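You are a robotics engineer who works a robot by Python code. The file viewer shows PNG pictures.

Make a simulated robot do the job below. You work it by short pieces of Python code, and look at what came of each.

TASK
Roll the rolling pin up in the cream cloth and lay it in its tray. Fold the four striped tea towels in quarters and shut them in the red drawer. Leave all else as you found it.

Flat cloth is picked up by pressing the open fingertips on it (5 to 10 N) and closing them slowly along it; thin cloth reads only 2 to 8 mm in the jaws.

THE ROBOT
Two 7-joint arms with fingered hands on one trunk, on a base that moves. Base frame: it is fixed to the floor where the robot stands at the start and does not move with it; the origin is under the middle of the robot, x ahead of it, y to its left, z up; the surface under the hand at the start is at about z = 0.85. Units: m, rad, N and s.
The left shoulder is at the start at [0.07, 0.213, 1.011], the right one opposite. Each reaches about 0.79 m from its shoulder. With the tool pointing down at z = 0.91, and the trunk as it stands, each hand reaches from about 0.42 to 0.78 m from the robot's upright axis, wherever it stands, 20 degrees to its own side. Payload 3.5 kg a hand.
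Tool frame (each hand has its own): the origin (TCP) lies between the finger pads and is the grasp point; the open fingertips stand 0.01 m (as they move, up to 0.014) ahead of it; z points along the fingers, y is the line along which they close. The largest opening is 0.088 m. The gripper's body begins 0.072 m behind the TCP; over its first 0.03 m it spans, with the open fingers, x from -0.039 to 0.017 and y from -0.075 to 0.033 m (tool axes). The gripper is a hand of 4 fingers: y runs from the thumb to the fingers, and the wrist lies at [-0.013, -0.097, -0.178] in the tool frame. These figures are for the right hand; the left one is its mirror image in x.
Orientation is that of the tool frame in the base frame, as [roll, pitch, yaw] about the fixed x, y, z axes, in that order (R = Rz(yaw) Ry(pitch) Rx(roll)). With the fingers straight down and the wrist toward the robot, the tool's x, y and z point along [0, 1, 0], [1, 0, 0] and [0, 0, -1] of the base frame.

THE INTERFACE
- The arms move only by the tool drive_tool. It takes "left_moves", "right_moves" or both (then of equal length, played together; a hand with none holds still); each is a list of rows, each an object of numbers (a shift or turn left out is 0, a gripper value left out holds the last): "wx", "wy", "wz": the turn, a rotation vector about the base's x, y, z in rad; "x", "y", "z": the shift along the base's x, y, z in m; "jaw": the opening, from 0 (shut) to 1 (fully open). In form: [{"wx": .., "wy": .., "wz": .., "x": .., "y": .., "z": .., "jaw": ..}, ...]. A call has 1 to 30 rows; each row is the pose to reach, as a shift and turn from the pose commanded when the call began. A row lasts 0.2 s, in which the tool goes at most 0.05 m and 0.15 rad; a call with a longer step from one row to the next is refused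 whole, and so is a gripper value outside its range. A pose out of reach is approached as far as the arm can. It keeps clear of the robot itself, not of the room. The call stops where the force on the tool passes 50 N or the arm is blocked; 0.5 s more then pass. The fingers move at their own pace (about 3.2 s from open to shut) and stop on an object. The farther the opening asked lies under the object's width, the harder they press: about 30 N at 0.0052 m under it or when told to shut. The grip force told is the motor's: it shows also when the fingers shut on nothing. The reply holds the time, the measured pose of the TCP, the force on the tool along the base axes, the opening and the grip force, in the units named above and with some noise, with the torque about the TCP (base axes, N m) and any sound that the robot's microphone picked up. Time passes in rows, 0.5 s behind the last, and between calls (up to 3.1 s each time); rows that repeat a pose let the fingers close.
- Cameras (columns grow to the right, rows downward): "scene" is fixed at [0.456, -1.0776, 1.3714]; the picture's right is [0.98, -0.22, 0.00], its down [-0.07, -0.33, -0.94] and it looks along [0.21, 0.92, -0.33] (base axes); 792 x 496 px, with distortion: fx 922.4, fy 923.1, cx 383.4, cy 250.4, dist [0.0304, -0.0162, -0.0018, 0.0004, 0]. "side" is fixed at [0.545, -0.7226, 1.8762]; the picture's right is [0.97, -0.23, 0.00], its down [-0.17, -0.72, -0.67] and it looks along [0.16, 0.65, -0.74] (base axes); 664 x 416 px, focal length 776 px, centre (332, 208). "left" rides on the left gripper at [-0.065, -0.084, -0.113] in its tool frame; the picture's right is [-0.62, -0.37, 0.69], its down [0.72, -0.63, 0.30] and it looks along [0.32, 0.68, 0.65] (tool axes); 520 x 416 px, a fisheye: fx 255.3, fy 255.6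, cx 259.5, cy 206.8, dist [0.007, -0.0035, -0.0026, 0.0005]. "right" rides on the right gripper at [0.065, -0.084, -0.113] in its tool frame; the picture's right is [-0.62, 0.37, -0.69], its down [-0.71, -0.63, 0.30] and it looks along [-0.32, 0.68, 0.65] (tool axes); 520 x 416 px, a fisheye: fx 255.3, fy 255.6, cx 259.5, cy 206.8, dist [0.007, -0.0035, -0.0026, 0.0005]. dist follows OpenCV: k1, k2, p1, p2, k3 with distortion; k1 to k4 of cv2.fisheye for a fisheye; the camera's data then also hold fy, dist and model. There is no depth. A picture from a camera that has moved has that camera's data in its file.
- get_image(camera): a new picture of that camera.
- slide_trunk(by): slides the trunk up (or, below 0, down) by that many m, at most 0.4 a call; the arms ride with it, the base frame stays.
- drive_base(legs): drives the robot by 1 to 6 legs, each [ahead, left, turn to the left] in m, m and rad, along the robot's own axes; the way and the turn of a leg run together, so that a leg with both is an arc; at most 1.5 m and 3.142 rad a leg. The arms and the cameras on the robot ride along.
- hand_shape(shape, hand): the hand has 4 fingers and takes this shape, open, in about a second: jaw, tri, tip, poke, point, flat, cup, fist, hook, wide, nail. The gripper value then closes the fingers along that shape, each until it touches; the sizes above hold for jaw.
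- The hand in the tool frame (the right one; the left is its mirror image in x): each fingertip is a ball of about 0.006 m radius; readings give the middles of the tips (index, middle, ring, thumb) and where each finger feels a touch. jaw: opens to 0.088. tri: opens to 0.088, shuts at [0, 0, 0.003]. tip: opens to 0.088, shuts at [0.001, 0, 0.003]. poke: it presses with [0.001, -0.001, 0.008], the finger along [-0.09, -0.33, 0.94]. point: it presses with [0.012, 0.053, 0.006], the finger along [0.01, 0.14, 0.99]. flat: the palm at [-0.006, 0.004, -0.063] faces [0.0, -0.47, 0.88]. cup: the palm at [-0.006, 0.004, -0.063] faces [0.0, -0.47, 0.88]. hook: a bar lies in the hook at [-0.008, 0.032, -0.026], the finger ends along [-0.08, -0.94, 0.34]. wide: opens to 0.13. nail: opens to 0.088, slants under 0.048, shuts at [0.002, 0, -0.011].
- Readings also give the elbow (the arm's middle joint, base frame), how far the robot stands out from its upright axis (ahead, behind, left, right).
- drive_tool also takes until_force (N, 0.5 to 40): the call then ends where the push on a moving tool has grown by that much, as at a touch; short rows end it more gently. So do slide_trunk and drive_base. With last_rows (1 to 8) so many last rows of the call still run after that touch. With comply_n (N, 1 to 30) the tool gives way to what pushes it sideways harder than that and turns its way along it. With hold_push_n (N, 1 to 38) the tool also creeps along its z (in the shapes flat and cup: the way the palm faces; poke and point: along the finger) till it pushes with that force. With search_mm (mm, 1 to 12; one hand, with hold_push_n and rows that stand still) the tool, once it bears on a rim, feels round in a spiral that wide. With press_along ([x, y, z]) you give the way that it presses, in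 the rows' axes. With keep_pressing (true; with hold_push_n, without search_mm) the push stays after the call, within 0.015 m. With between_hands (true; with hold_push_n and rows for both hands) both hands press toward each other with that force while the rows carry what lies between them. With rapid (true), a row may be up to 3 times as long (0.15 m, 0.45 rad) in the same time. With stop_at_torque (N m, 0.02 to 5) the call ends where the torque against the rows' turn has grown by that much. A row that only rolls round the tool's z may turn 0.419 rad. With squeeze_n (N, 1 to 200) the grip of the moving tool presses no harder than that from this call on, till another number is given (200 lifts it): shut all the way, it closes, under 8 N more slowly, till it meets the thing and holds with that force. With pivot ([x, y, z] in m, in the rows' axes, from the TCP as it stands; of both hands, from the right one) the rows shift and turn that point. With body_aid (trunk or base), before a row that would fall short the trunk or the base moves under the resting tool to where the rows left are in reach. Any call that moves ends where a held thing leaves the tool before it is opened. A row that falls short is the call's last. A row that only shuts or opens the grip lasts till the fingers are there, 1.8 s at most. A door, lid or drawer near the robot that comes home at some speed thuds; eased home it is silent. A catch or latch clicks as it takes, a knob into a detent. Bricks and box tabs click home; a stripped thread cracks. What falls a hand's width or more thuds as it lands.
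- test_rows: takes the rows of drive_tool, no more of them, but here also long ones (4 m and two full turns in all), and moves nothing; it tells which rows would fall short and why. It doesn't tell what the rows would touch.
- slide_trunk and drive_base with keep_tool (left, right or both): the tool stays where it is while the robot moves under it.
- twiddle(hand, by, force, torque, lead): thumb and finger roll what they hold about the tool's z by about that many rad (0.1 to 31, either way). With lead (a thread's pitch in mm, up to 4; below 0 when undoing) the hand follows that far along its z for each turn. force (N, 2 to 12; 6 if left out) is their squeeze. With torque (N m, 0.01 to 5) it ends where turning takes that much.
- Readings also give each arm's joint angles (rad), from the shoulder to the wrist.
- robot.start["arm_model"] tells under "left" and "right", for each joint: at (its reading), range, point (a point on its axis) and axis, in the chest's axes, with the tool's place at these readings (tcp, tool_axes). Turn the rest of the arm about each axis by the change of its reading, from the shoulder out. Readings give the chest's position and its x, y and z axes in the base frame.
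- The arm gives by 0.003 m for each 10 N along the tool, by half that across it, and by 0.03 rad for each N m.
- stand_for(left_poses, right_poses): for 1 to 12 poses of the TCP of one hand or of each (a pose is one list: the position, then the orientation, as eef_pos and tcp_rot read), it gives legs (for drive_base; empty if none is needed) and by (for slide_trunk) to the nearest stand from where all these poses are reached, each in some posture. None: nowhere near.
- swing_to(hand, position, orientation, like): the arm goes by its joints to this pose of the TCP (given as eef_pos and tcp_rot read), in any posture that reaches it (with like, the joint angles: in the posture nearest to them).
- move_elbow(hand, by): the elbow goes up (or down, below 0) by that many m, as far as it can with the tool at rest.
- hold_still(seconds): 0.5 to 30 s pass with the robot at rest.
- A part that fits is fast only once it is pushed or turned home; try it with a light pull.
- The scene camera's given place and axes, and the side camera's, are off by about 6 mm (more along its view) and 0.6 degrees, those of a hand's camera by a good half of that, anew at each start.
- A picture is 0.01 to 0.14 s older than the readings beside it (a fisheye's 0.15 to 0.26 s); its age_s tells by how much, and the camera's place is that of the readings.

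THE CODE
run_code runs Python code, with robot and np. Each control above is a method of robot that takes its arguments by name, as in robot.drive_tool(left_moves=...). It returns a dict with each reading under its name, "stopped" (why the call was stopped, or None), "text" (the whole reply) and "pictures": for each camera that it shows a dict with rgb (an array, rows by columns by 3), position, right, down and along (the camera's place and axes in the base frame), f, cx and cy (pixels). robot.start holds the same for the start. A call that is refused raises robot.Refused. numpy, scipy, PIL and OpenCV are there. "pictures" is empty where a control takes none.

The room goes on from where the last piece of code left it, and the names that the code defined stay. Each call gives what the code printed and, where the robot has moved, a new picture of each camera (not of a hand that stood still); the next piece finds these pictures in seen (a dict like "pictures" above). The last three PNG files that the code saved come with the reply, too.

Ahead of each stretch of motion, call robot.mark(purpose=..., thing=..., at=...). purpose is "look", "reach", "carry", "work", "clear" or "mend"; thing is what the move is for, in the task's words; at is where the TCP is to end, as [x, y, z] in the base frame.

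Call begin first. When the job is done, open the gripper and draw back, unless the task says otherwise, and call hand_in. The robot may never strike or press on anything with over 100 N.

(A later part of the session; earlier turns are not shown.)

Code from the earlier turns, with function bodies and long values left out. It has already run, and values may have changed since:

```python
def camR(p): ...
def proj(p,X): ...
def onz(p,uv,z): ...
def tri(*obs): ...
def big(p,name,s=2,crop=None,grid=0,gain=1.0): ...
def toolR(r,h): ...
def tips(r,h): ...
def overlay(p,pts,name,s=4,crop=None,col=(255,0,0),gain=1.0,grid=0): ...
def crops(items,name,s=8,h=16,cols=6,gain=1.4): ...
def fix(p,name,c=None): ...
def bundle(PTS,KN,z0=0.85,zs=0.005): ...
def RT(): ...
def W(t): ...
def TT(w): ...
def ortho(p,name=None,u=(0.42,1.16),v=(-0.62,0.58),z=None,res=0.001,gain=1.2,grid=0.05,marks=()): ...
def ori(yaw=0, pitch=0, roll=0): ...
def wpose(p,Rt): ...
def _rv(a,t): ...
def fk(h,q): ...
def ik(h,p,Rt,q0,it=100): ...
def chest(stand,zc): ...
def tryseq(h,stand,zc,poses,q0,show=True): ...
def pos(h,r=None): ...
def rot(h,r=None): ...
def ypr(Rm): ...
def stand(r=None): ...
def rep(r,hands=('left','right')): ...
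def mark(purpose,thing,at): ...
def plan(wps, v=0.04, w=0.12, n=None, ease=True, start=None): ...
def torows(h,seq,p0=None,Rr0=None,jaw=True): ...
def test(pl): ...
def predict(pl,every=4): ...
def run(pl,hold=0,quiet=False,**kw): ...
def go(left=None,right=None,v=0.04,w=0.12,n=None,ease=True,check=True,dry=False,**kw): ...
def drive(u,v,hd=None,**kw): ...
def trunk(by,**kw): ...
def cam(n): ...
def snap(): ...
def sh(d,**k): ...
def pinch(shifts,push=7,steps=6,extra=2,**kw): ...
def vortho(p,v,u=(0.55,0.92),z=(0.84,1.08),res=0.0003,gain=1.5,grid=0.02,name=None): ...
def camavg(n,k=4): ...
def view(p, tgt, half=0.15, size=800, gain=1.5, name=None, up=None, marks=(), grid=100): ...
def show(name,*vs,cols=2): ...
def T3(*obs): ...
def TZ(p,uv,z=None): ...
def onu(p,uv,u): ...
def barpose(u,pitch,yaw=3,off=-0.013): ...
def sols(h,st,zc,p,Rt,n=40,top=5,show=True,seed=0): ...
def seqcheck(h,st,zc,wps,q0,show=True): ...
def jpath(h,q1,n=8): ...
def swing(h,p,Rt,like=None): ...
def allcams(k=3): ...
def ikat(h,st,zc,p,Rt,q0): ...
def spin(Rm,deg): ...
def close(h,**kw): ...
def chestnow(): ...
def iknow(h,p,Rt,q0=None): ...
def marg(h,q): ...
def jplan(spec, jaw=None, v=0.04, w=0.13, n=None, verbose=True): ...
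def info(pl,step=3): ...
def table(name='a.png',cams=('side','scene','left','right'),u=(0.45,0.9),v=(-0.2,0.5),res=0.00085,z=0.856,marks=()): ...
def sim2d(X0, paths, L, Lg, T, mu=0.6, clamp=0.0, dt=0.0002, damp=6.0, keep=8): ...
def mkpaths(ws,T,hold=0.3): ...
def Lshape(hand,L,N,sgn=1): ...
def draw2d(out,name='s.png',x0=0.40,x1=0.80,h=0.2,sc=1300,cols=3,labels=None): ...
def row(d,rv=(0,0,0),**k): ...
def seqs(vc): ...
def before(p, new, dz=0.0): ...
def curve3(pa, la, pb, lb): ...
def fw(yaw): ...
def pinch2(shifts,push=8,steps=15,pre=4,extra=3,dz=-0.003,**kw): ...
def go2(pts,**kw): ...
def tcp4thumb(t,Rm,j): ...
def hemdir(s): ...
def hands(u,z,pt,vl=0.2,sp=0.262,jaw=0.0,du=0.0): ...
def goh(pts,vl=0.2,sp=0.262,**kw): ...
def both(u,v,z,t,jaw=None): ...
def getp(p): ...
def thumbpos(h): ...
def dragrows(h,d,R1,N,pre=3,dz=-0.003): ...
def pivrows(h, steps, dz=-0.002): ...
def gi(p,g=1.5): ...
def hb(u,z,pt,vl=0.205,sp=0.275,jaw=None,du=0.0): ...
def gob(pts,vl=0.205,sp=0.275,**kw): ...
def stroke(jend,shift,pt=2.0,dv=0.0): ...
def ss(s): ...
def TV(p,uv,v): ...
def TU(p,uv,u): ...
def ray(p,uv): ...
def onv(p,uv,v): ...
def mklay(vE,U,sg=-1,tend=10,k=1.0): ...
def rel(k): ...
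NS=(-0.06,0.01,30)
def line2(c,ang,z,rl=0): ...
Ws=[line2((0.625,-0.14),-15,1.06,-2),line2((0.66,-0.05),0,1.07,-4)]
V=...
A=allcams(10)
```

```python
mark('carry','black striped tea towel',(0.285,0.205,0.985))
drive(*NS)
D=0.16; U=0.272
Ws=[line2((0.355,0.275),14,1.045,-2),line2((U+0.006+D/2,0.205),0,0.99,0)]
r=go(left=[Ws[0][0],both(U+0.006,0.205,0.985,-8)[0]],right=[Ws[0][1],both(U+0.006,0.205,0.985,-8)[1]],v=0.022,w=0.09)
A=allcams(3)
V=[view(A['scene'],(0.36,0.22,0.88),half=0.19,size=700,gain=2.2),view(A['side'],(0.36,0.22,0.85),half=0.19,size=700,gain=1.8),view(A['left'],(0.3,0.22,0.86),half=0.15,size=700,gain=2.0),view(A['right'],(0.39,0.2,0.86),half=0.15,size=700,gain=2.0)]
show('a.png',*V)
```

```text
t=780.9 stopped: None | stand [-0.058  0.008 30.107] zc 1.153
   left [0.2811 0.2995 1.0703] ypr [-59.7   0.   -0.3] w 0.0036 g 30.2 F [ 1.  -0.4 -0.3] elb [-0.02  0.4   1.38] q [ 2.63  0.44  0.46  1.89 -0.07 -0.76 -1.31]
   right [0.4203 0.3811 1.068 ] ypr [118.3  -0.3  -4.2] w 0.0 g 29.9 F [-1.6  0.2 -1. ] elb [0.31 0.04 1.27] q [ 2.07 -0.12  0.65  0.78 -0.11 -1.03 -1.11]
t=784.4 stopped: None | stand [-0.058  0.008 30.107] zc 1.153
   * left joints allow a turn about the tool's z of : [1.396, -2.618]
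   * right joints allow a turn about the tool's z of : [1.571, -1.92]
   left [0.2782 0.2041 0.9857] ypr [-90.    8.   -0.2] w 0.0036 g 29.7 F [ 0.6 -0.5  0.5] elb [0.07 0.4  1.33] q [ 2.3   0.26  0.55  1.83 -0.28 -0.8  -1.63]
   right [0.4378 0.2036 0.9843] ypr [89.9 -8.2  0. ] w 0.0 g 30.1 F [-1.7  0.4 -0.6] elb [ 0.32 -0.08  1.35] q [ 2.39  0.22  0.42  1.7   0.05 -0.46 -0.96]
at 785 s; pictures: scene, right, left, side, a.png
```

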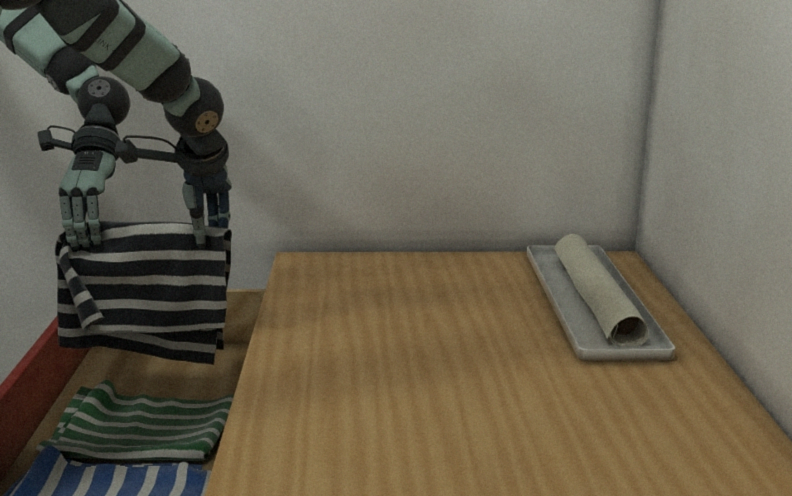

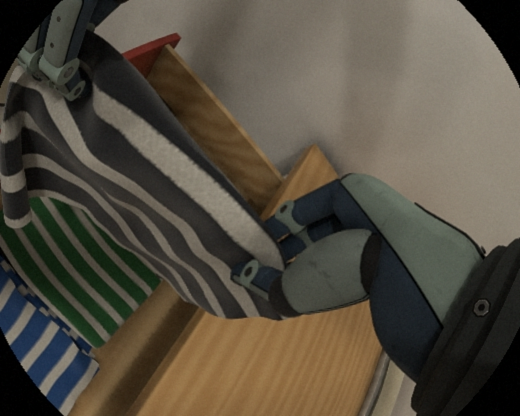

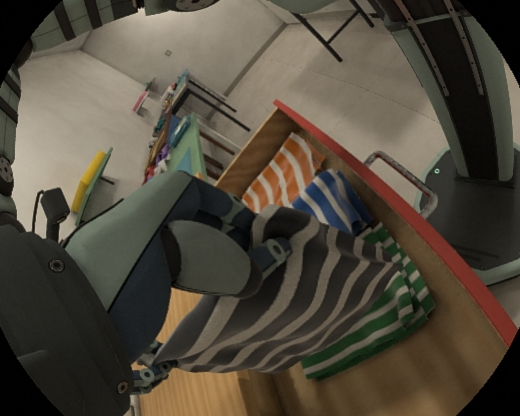

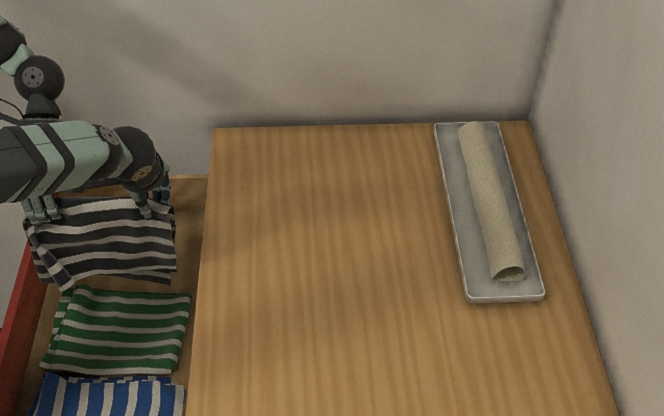

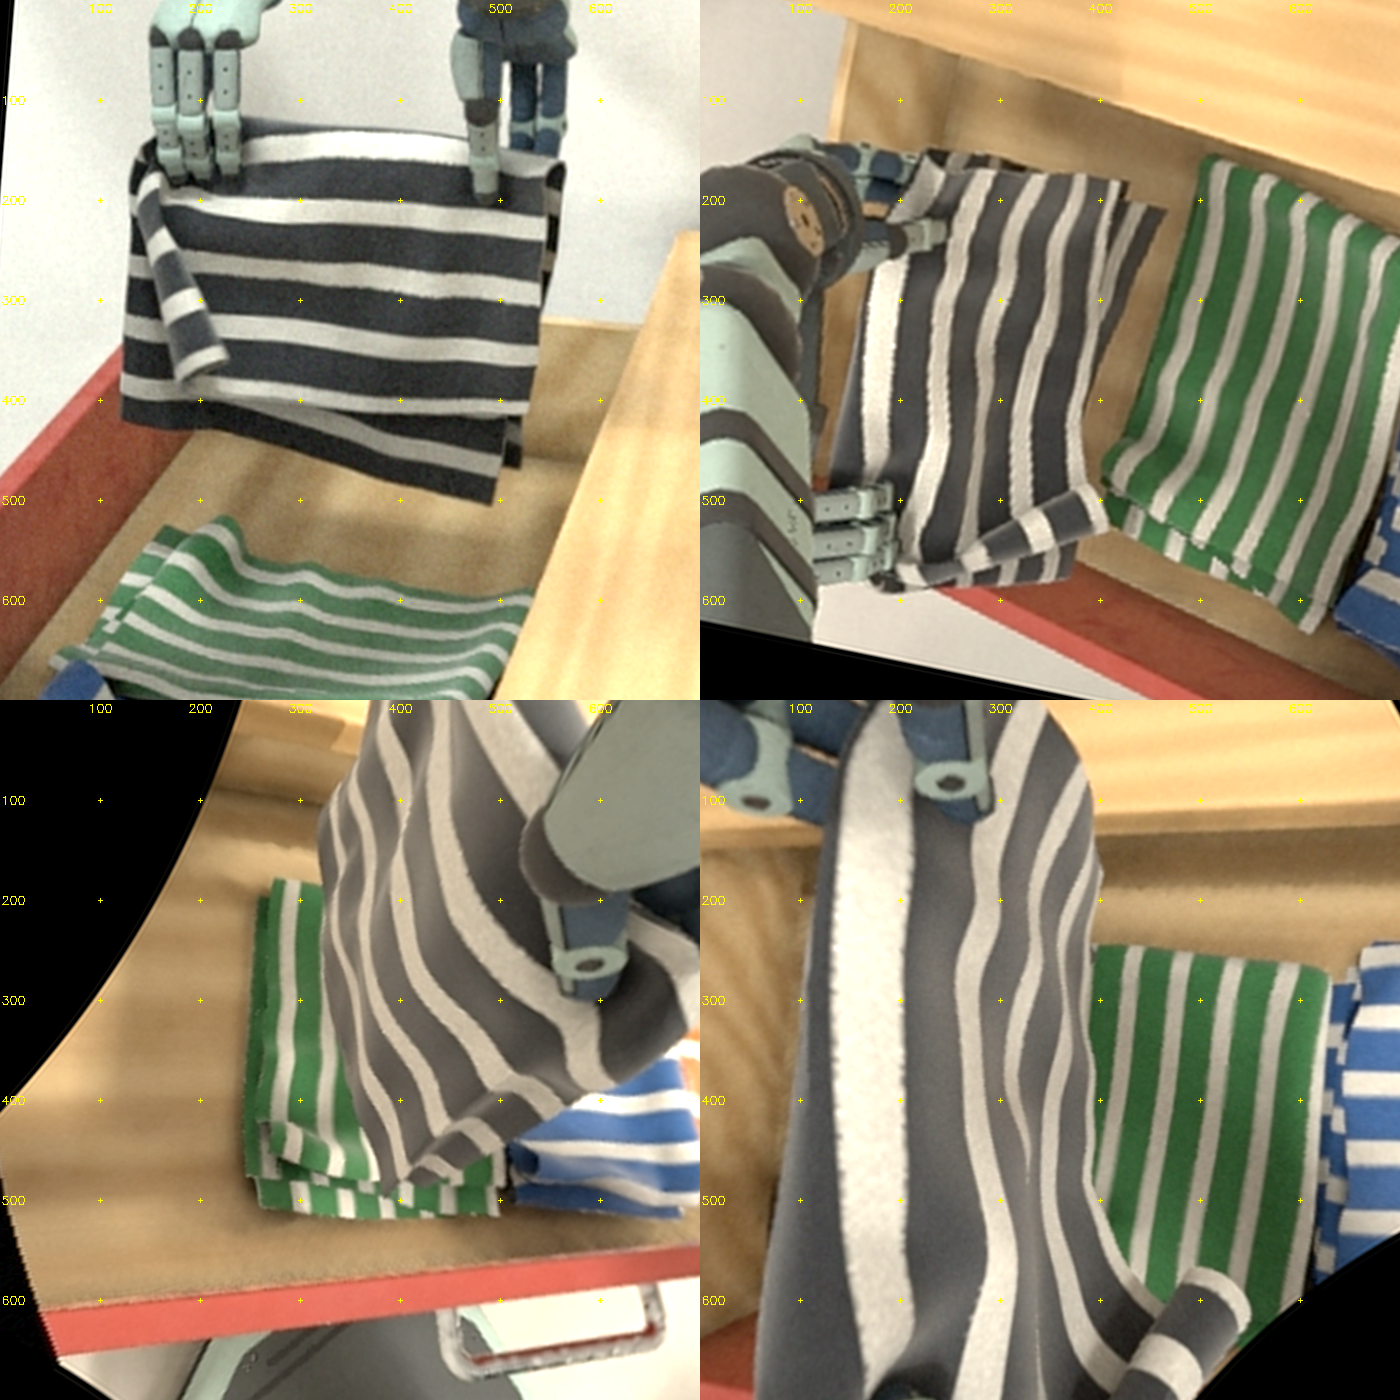

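```python
mark('carry','black striped tea towel',(U+0.002,0.288,0.845))
r=go2([(U+0.005,0.213,0.94,-17),(U+0.004,0.228,0.905,-23),(U+0.004,0.252,0.886,-25),(U+0.003,0.282,0.876,-24),(U+0.002,0.288,0.846,-21)],v=0.016,w=0.07)
A=allcams(3)
V=[view(A['scene'],(0.36,0.26,0.79),half=0.17,size=700,gain=2.4),view(A['side'],(0.36,0.26,0.77),half=0.17,size=700,gain=1.9),view(A['left'],(0.29,0.28,0.77),half=0.12,size=700,gain=2.0),view(A['right'],(0.39,0.26,0.77),half=0.13,size=700,gain=2.2)]
show('a.png',*V)
```

```text
t=789.0 stopped: None | stand [-0.058  0.008 30.107] zc 1.153
   * left joints allow a turn about the tool's z of : [1.745, -3.84]
   * right joints allow a turn about the tool's z of : [0.873, -0.524]
   left [0.2733 0.2879 0.8456] ypr [-90.2  20.9   0.3] w 0.0036 g 30.2 F [ 1.5 -0.7  0.8] elb [0.09 0.45 1.19] q [ 1.8   0.38  0.41  1.45 -0.5  -0.98 -1.87]
   right [0.4329 0.289  0.8473] ypr [ 90.1 -20.8   0. ] w 0.0 g 30.2 F [-2.2  0.4 -0.7] elb [0.32 0.06 1.23] q [ 1.92 -0.18  0.4   1.12  0.14 -0.59 -0.87]
at 789 s; pictures: scene, right, left, side, a.png
```

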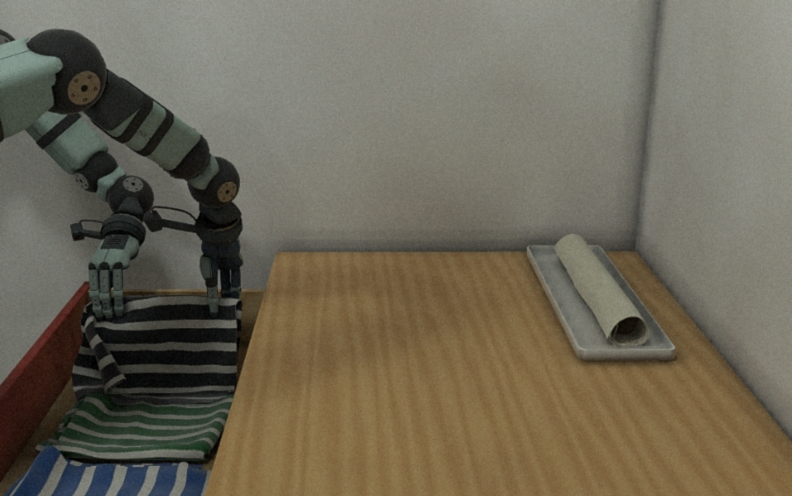

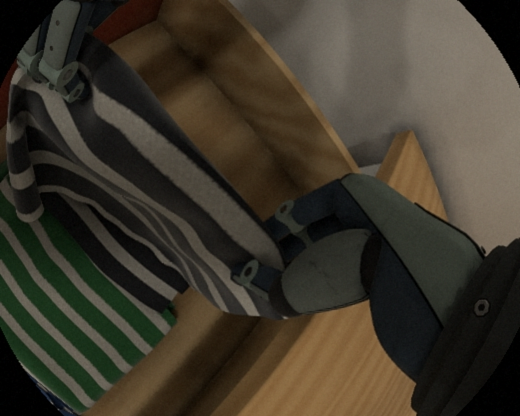

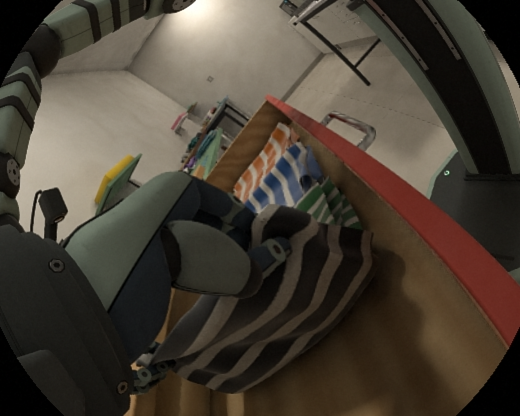

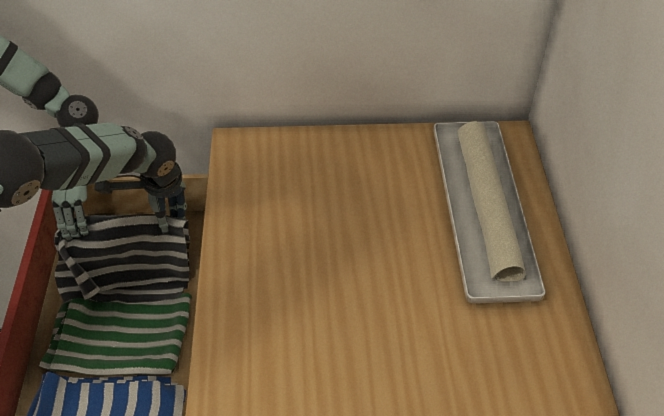

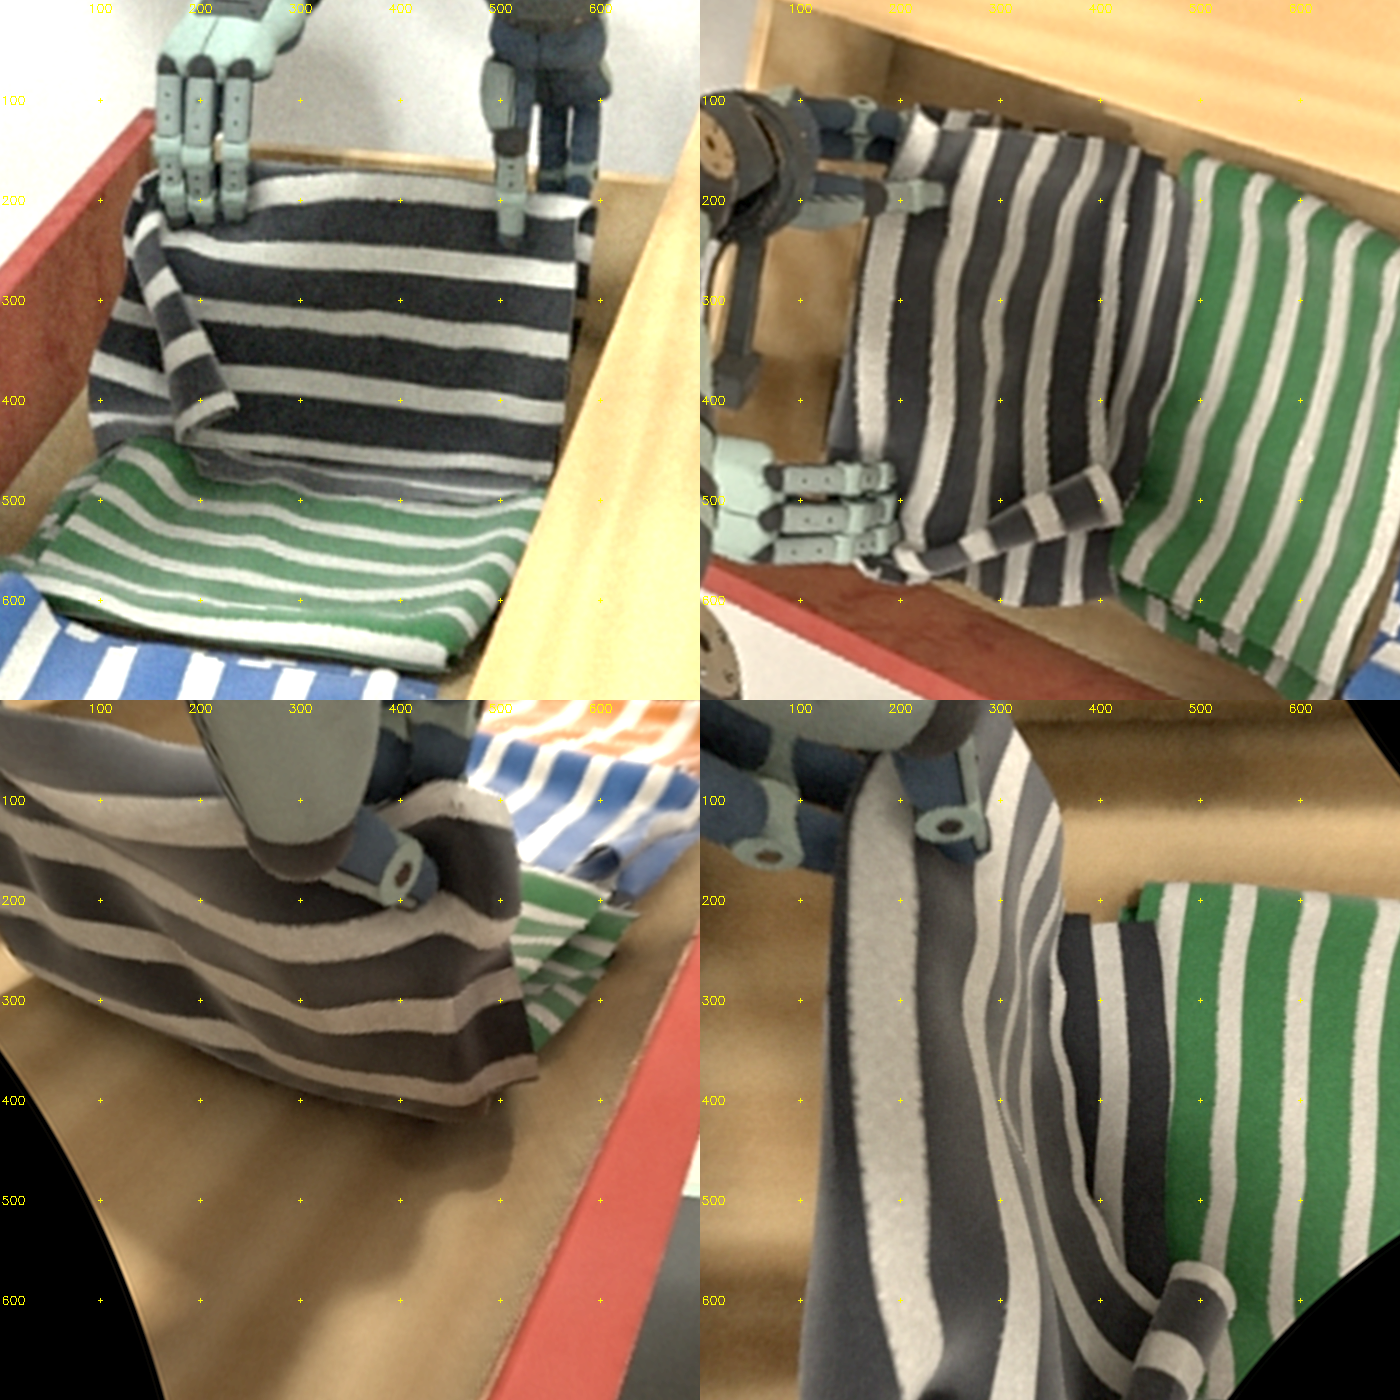

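```python
import inspect
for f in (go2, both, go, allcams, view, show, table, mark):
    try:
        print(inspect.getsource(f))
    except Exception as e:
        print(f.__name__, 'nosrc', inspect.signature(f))
print(pos('left'), pos('right'), D, U)
```

```text
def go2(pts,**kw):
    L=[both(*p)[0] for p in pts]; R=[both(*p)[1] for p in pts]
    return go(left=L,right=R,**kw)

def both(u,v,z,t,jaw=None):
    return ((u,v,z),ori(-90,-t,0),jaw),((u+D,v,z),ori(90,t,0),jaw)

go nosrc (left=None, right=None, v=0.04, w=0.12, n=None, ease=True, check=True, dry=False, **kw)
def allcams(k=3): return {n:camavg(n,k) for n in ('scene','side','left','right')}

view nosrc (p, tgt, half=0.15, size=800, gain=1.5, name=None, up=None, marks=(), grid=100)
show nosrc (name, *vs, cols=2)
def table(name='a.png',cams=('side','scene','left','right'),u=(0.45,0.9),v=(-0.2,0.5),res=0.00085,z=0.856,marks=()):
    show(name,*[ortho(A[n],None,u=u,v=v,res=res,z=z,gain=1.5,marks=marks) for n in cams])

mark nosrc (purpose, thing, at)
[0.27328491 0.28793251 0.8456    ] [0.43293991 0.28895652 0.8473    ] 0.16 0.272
at 789 s; pictures: none, as the robot has not moved
```

```python
A=allcams(3)
tg=(0.35,0.28,0.76)
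show('a.png',*[view(A[n],tg,half=0.2,size=700,gain=2.0) for n in ('scene','side','left','right')])
```

```text
at 789 s; pictures: a.png
```

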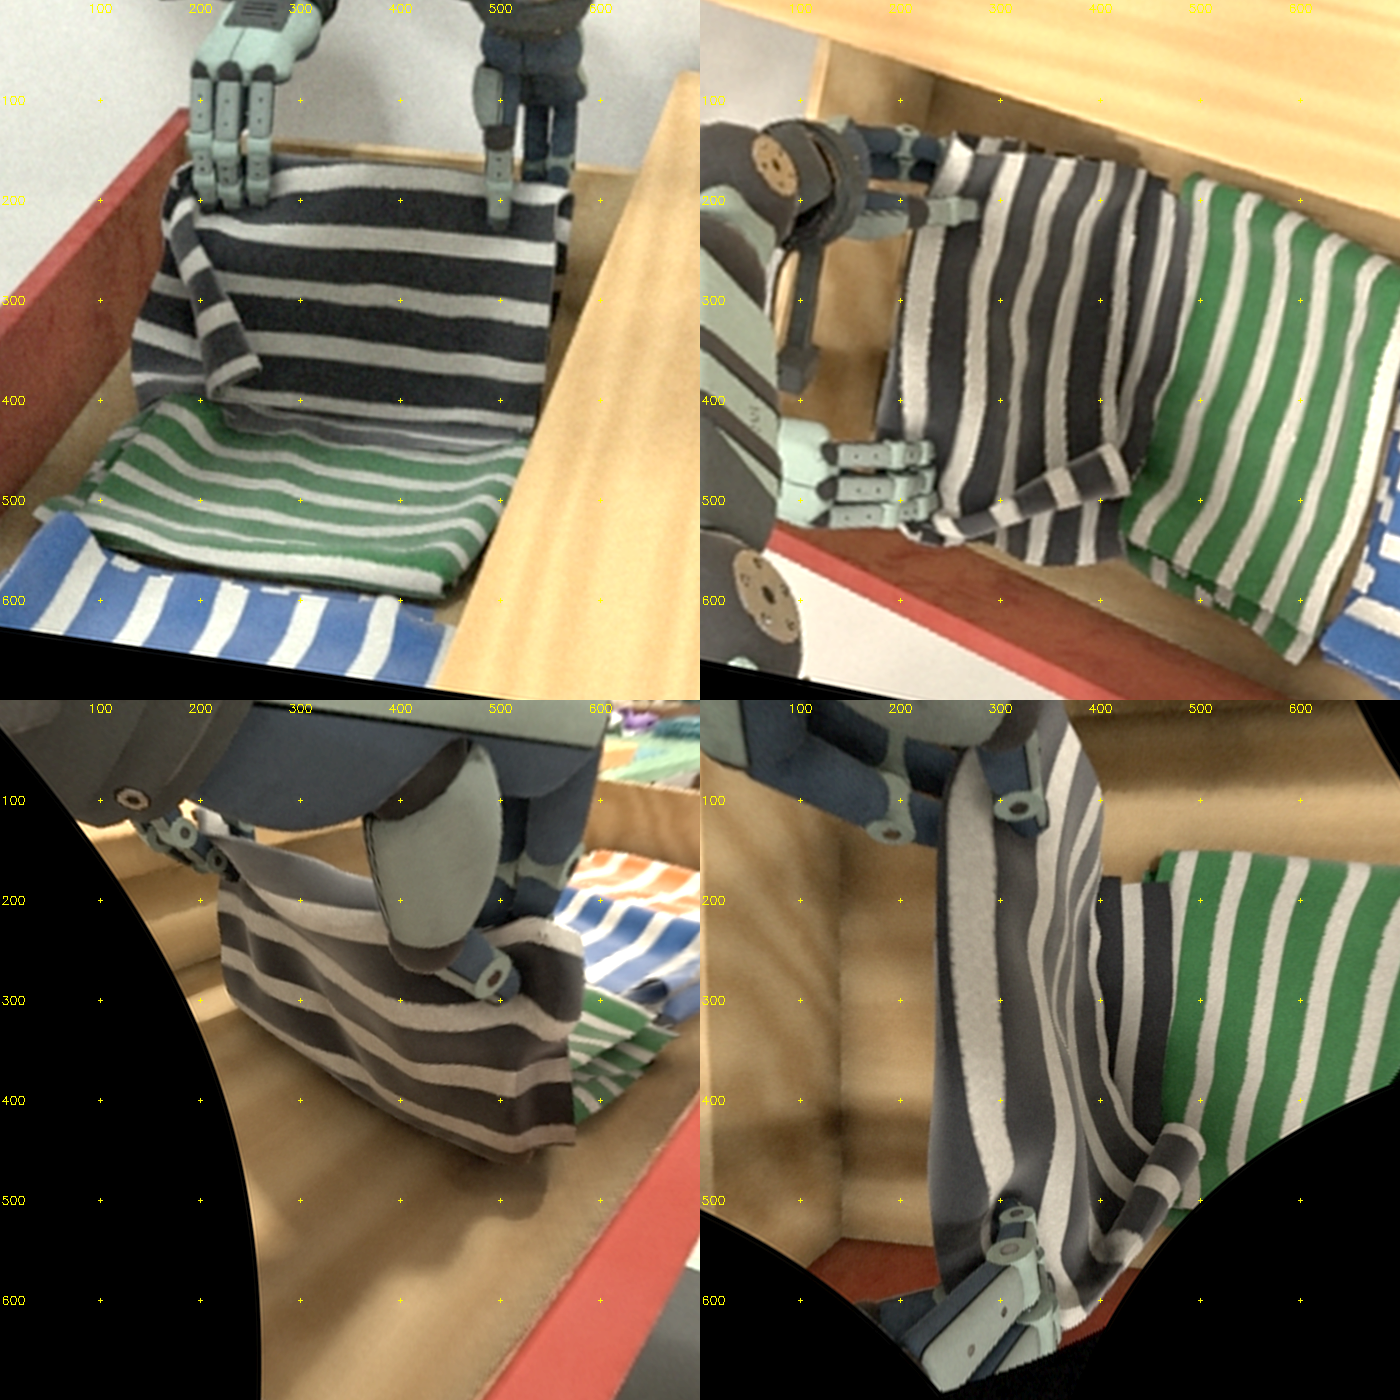

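```python
tg=(0.27,0.26,0.78)
show('a.png',*[view(A[n],tg,half=0.09,size=700,gain=2.2) for n in ('scene','side','left','right')])
```

```text
at 789 s; pictures: a.png
```

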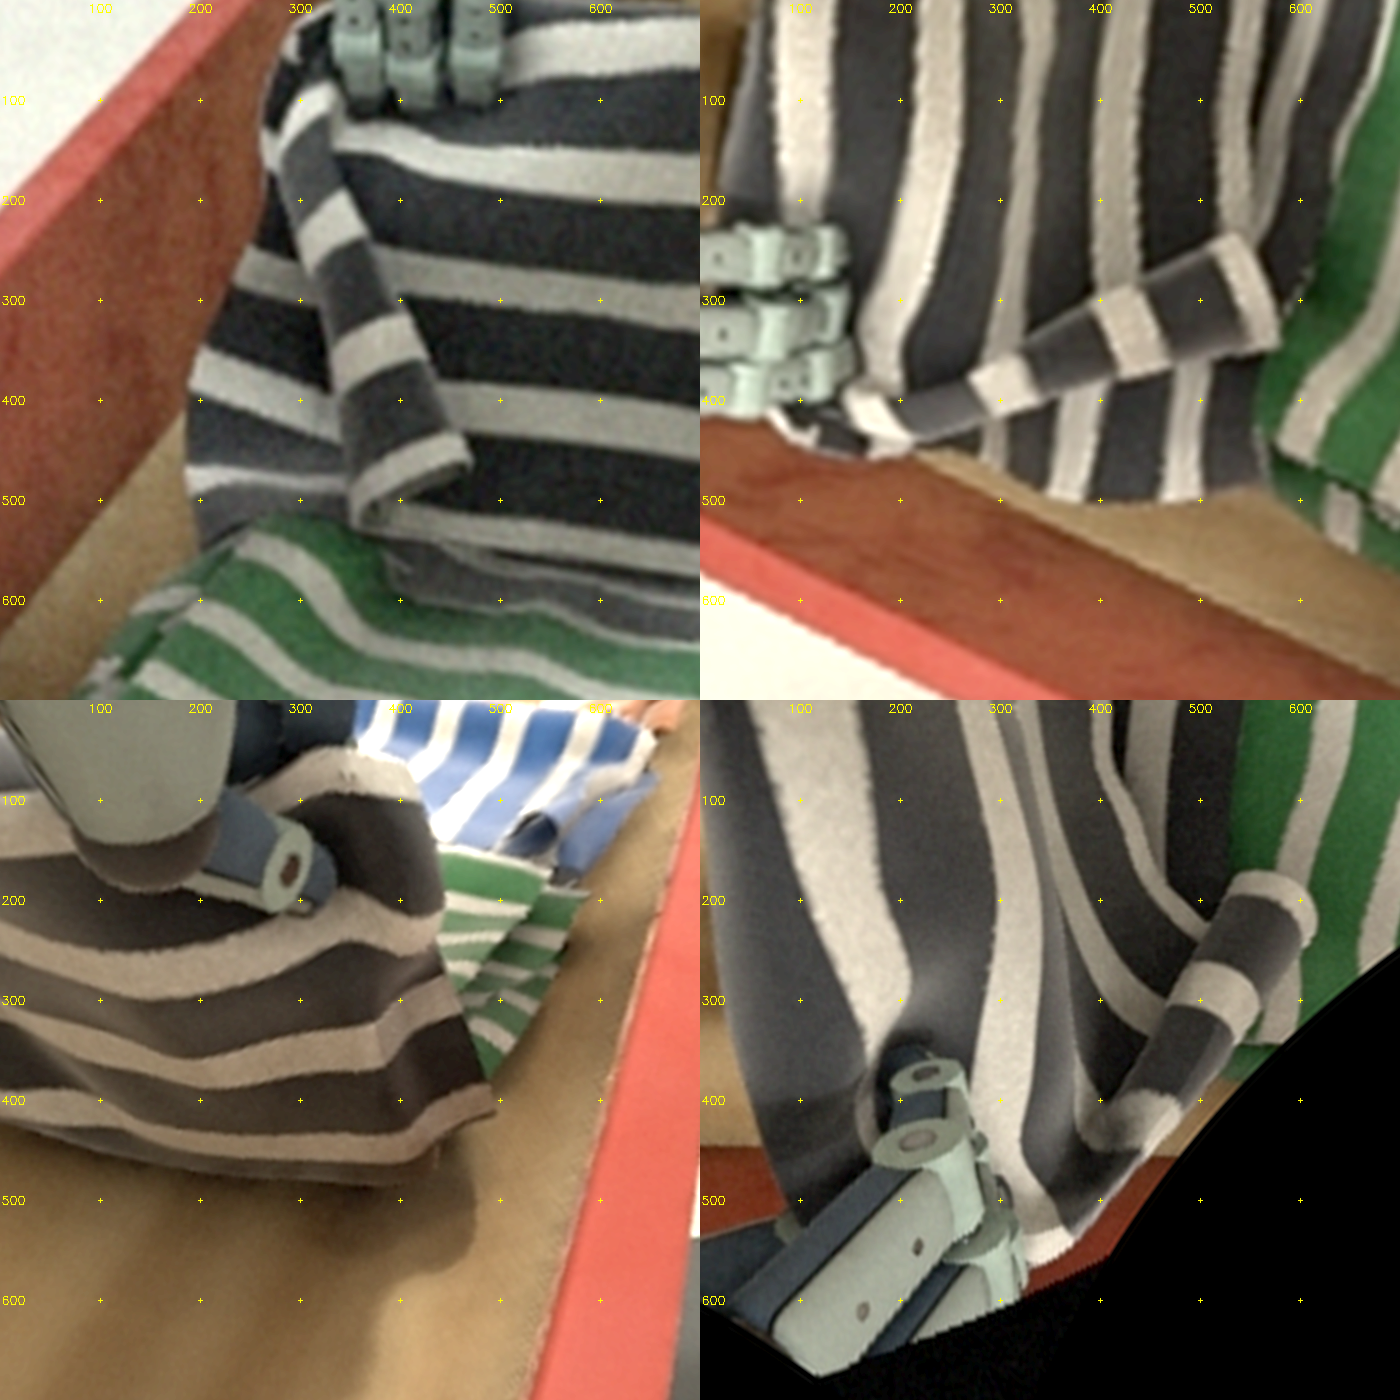

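```python
mark('carry','black striped tea towel',(U,0.262,0.85))
r=go2([(U+0.001,0.276,0.853,-21),(U+0.001,0.263,0.85,-21)],v=0.012)
print(pos('left'),pos('right'))
A=allcams(3)
tg=(0.35,0.27,0.76)
show('a.png',*[view(A[n],tg,half=0.17,size=700,gain=2.0) for n in ('scene','side','left','right')])
```

```text
t=790.4 stopped: None | stand [-0.058  0.008 30.107] zc 1.153
   * left joints allow a turn about the tool's z of : [1.571, -3.84]
   * right joints allow a turn about the tool's z of : [1.047, -0.698]
   left [0.2728 0.2623 0.85  ] ypr [-90.   20.9  -0.2] w 0.0036 g 30.3 F [ 1.7 -0.5  0.6] elb [0.09 0.45 1.2 ] q [ 1.82  0.35  0.42  1.52 -0.49 -0.91 -1.85]
   right [0.4332 0.2626 0.8502] ypr [ 90.1 -20.8   0. ] w 0.0 g 30.2 F [-2.7  0.5 -0.8] elb [0.33 0.04 1.25] q [ 1.98 -0.12  0.39  1.26  0.12 -0.52 -0.88]
[0.27282623 0.26231709 0.85      ] [0.433152   0.26256003 0.8502    ]
at 791 s; pictures: scene, right, left, side, a.png
```

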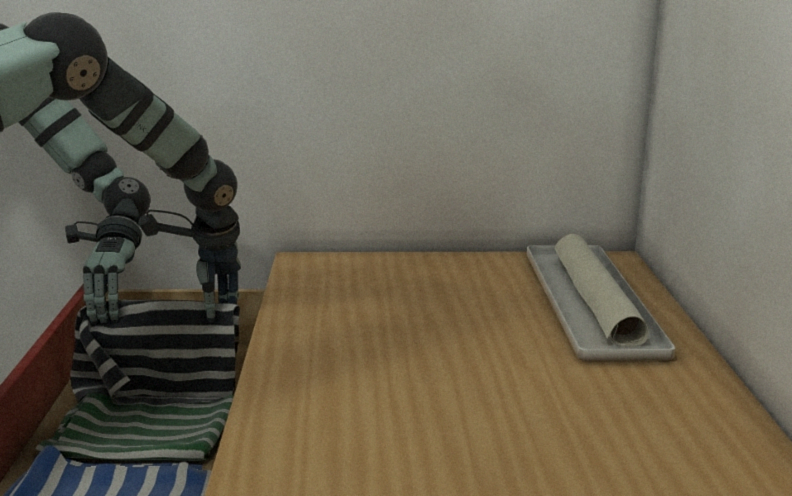

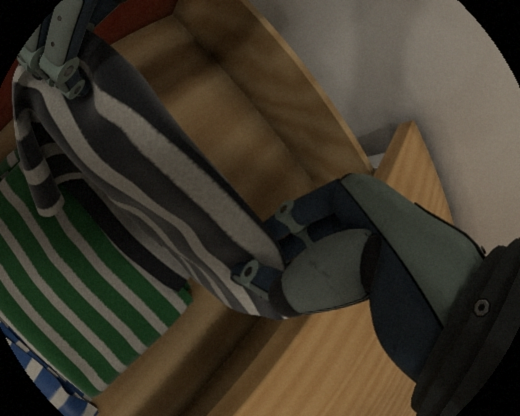

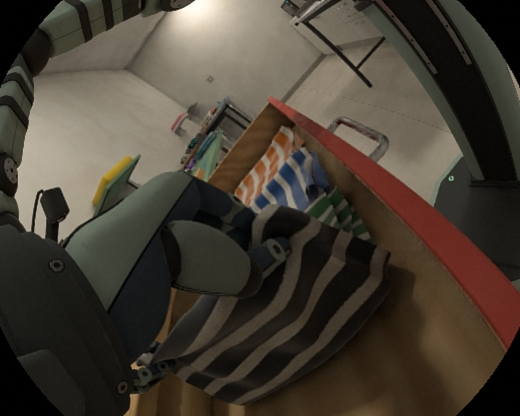

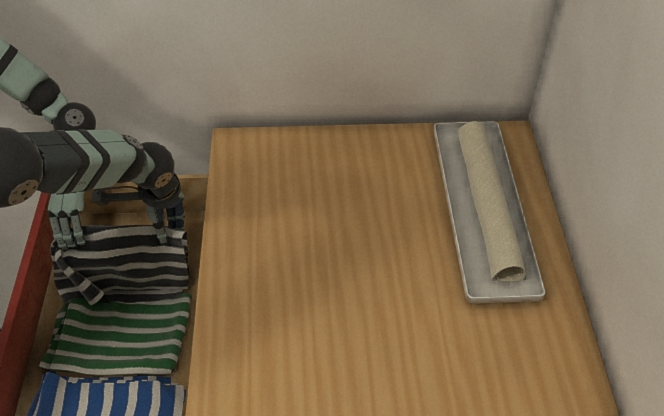

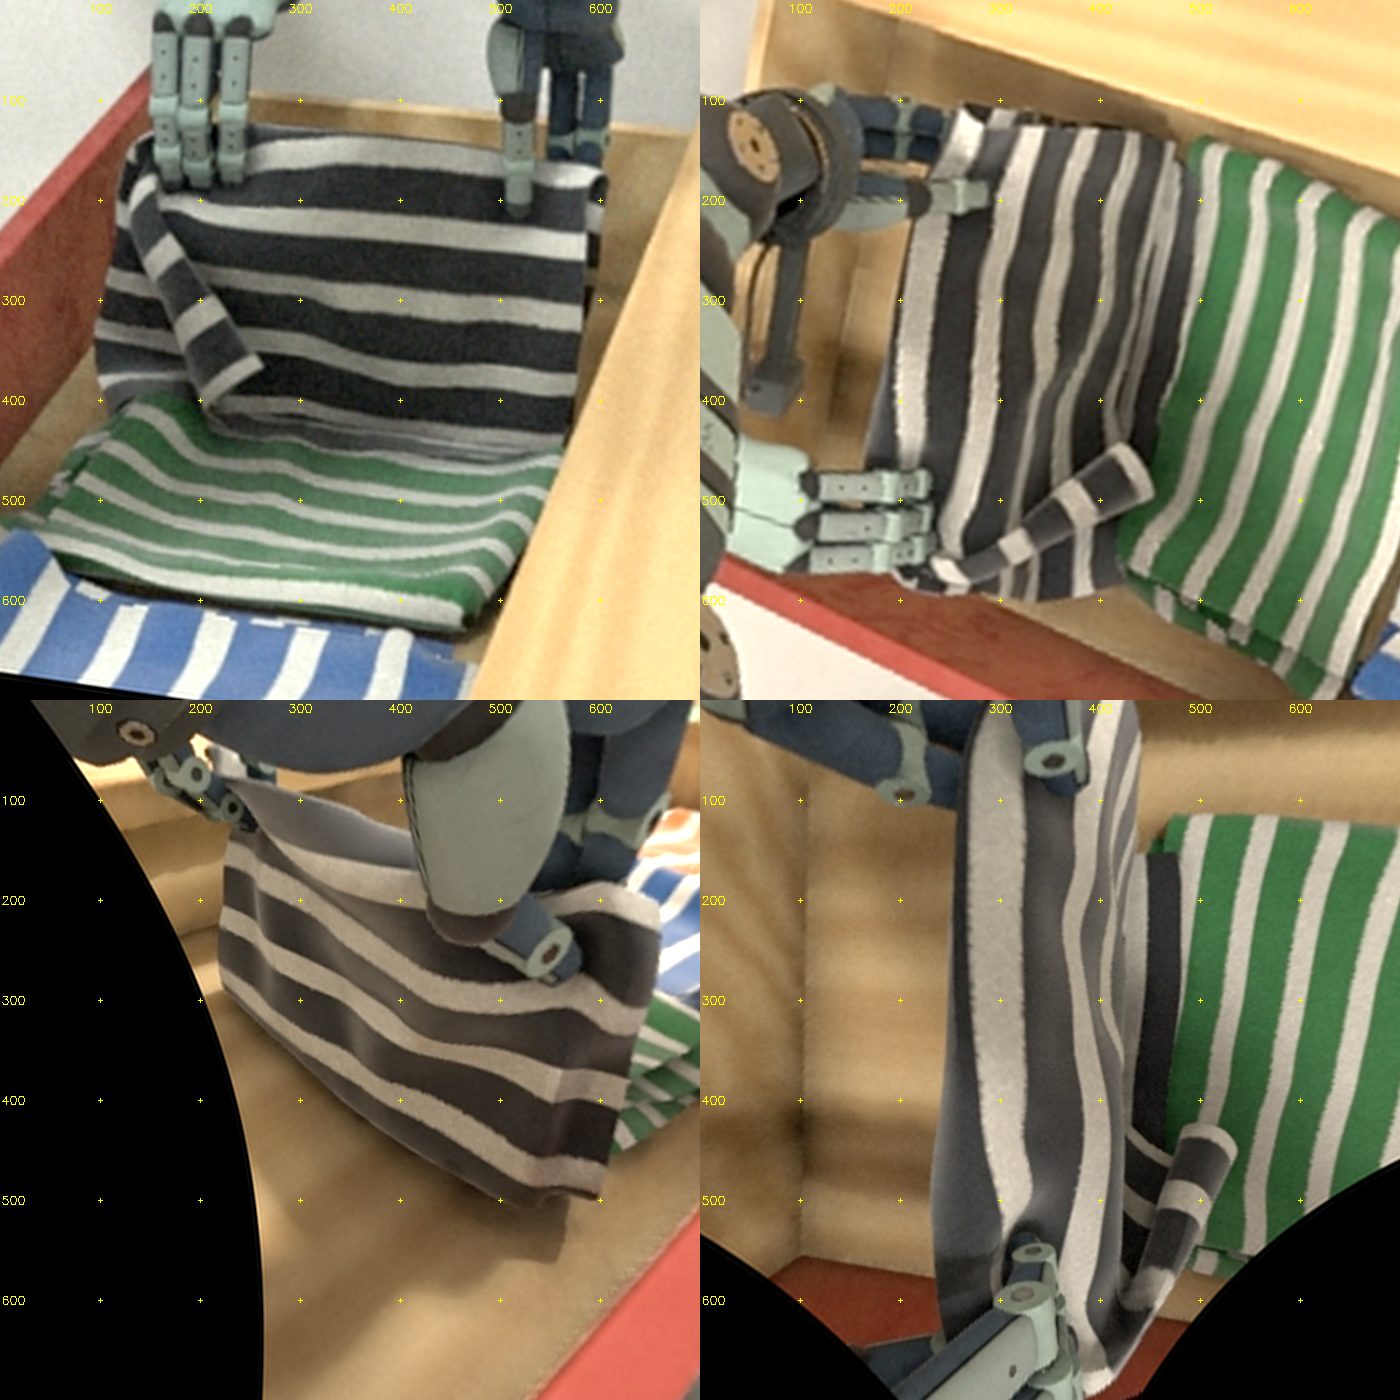

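```python
pts=[(U+0.001,0.266,0.83,-21),(U+0.001,0.286,0.806,-17),(U+0.001,0.312,0.785,-10),(U+0.001,0.334,0.769,-2)]
print(go2(pts,dry=True))
```

```text
5 rows ['every row is in reach']
  predict left max err 0.0000 elbow max v 0.447 end [0.12 0.42 1.18] q [ 1.77  0.21  0.23  1.38 -0.38 -0.78 -1.98]
  predict right max err 0.0000 elbow max v 0.053 end [0.34 0.05 1.14] q [ 1.63 -0.1   0.44  0.98 -0.07 -0.29 -0.96]
{'left': [(array([0.273     , 0.26602754, 0.82991242]), array([[ 1.        ,  0.        ,  0.        ],
       [ 0.        , -0.93366132, -0.35815714],
       [-0.        ,  0.35815714, -0.93366132]]), np.float64(0.0)), (array([0.273     , 0.28805457, 0.80404785]), array([[ 1.        ,  0.        ,  0.        ],
       [ 0.        , -0.95905106, -0.28323325],
       [-0.        ,  0.28323325, -0.95905106]]), np.float64(0.0)), (array([0.273     , 0.31019793, 0.78636002]), array([[ 1.        ,  0.        ,  0.        ],
       [ 0.        , -0.98308279, -0.18316173],
       [-0.        ,  0.18316173, -0.98308279]]), np.float64(0.0)), (array([0.273     , 0.32755678, 0.77343553]), array([[ 1.        ,  0.        ,  0.        ],
       [ 0.        , -0.99670188, -0.0811502 ],
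       [-0.        ,  0.0811502 , -0.99670188]]), np.float64(0.0)), (array([0.273, 0.334, 0.769]), array([[ 1.        ,  0.        ,  0.        ],
       [ 0.        , -0.99939083, -0.0348995 ],
       [-0.        ,  0.0348995 , -0.99939083]]), np.float64(0.0))], 'right': [(array([0.433     , 0.26602608, 0.82991201]), array([[-1.        ,  0.        , -0.        ],
       [ 0.        ,  0.93366132, -0.35815714],
       [-0.        , -0.35815714, -0.93366132]]), np.float64(0.0)), (array([0.433     , 0.28805457, 0.80404785]), array([[-1.        ,  0.        , -0.        ],
       [ 0.        ,  0.95905106, -0.28323325],
       [-0.        , -0.28323325, -0.95905106]]), np.float64(0.0)), (array([0.433     , 0.31019793, 0.78636002]), array([[-1.        ,  0.        , -0.        ],
       [ 0.        ,  0.98308279, -0.18316173],
       [-0.        , -0.18316173, -0.98308279]]), np.float64(0.0)), (array([0.433     , 0.32755678, 0.77343553]), array([[-1.        ,  0.        , -0.        ],
       [ 0.        ,  0.99670188, -0.0811502 ],
       [-0.        , -0.0811502 , -0.99670188]]), np.float64(0.0)), (array([0.433, 0.334, 0.769]), array([[-1.        ,  0.        , -0.        ],
       [ 0.        ,  0.99939083, -0.0348995 ],
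       [-0.        , -0.0348995 , -0.99939083]]), np.float64(0.0))]}
at 791 s; pictures: scene, side
```

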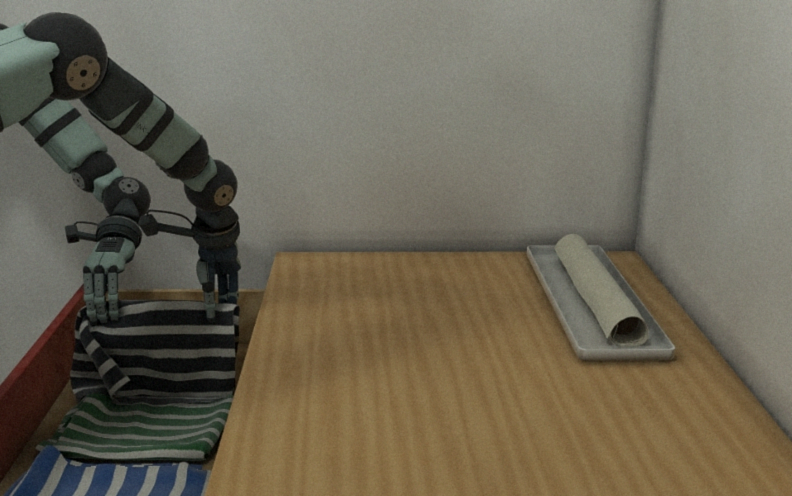

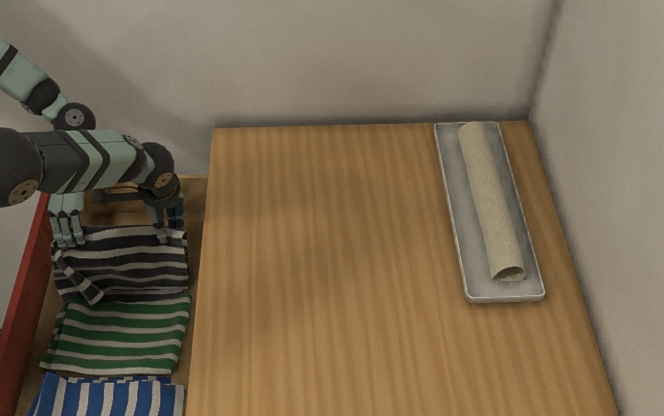

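```python
mark('carry','black striped tea towel',(U,0.334,0.769))
r=go2(pts,v=0.016)
A=allcams(3)
tg=(0.35,0.30,0.75)
show('a.png',*[view(A[n],tg,half=0.17,size=700,gain=2.0) for n in ('scene','side','left','right')])
```

```text
t=793.0 stopped: None | stand [-0.058  0.008 30.107] zc 1.154
   * left joints allow a turn about the tool's z of : [1.571, -3.665]
   * right joints allow a turn about the tool's z of : [1.396, -0.524]
   left [0.2738 0.3344 0.7693] ypr [-89.6   2.2   0.4] w 0.0036 g 30.2 F [ 1.4 -0.9  0.7] elb [0.12 0.42 1.19] q [ 1.78  0.23  0.25  1.4  -0.35 -0.77 -2.01]
   right [0.433  0.3342 0.7684] ypr [89.9 -2.1  0.1] w 0.0 g 29.3 F [-2.5  0.2 -0.6] elb [0.34 0.04 1.15] q [ 1.64 -0.1   0.43  1.   -0.08 -0.28 -0.95]
at 793 s; pictures: scene, right, left, side, a.png
```

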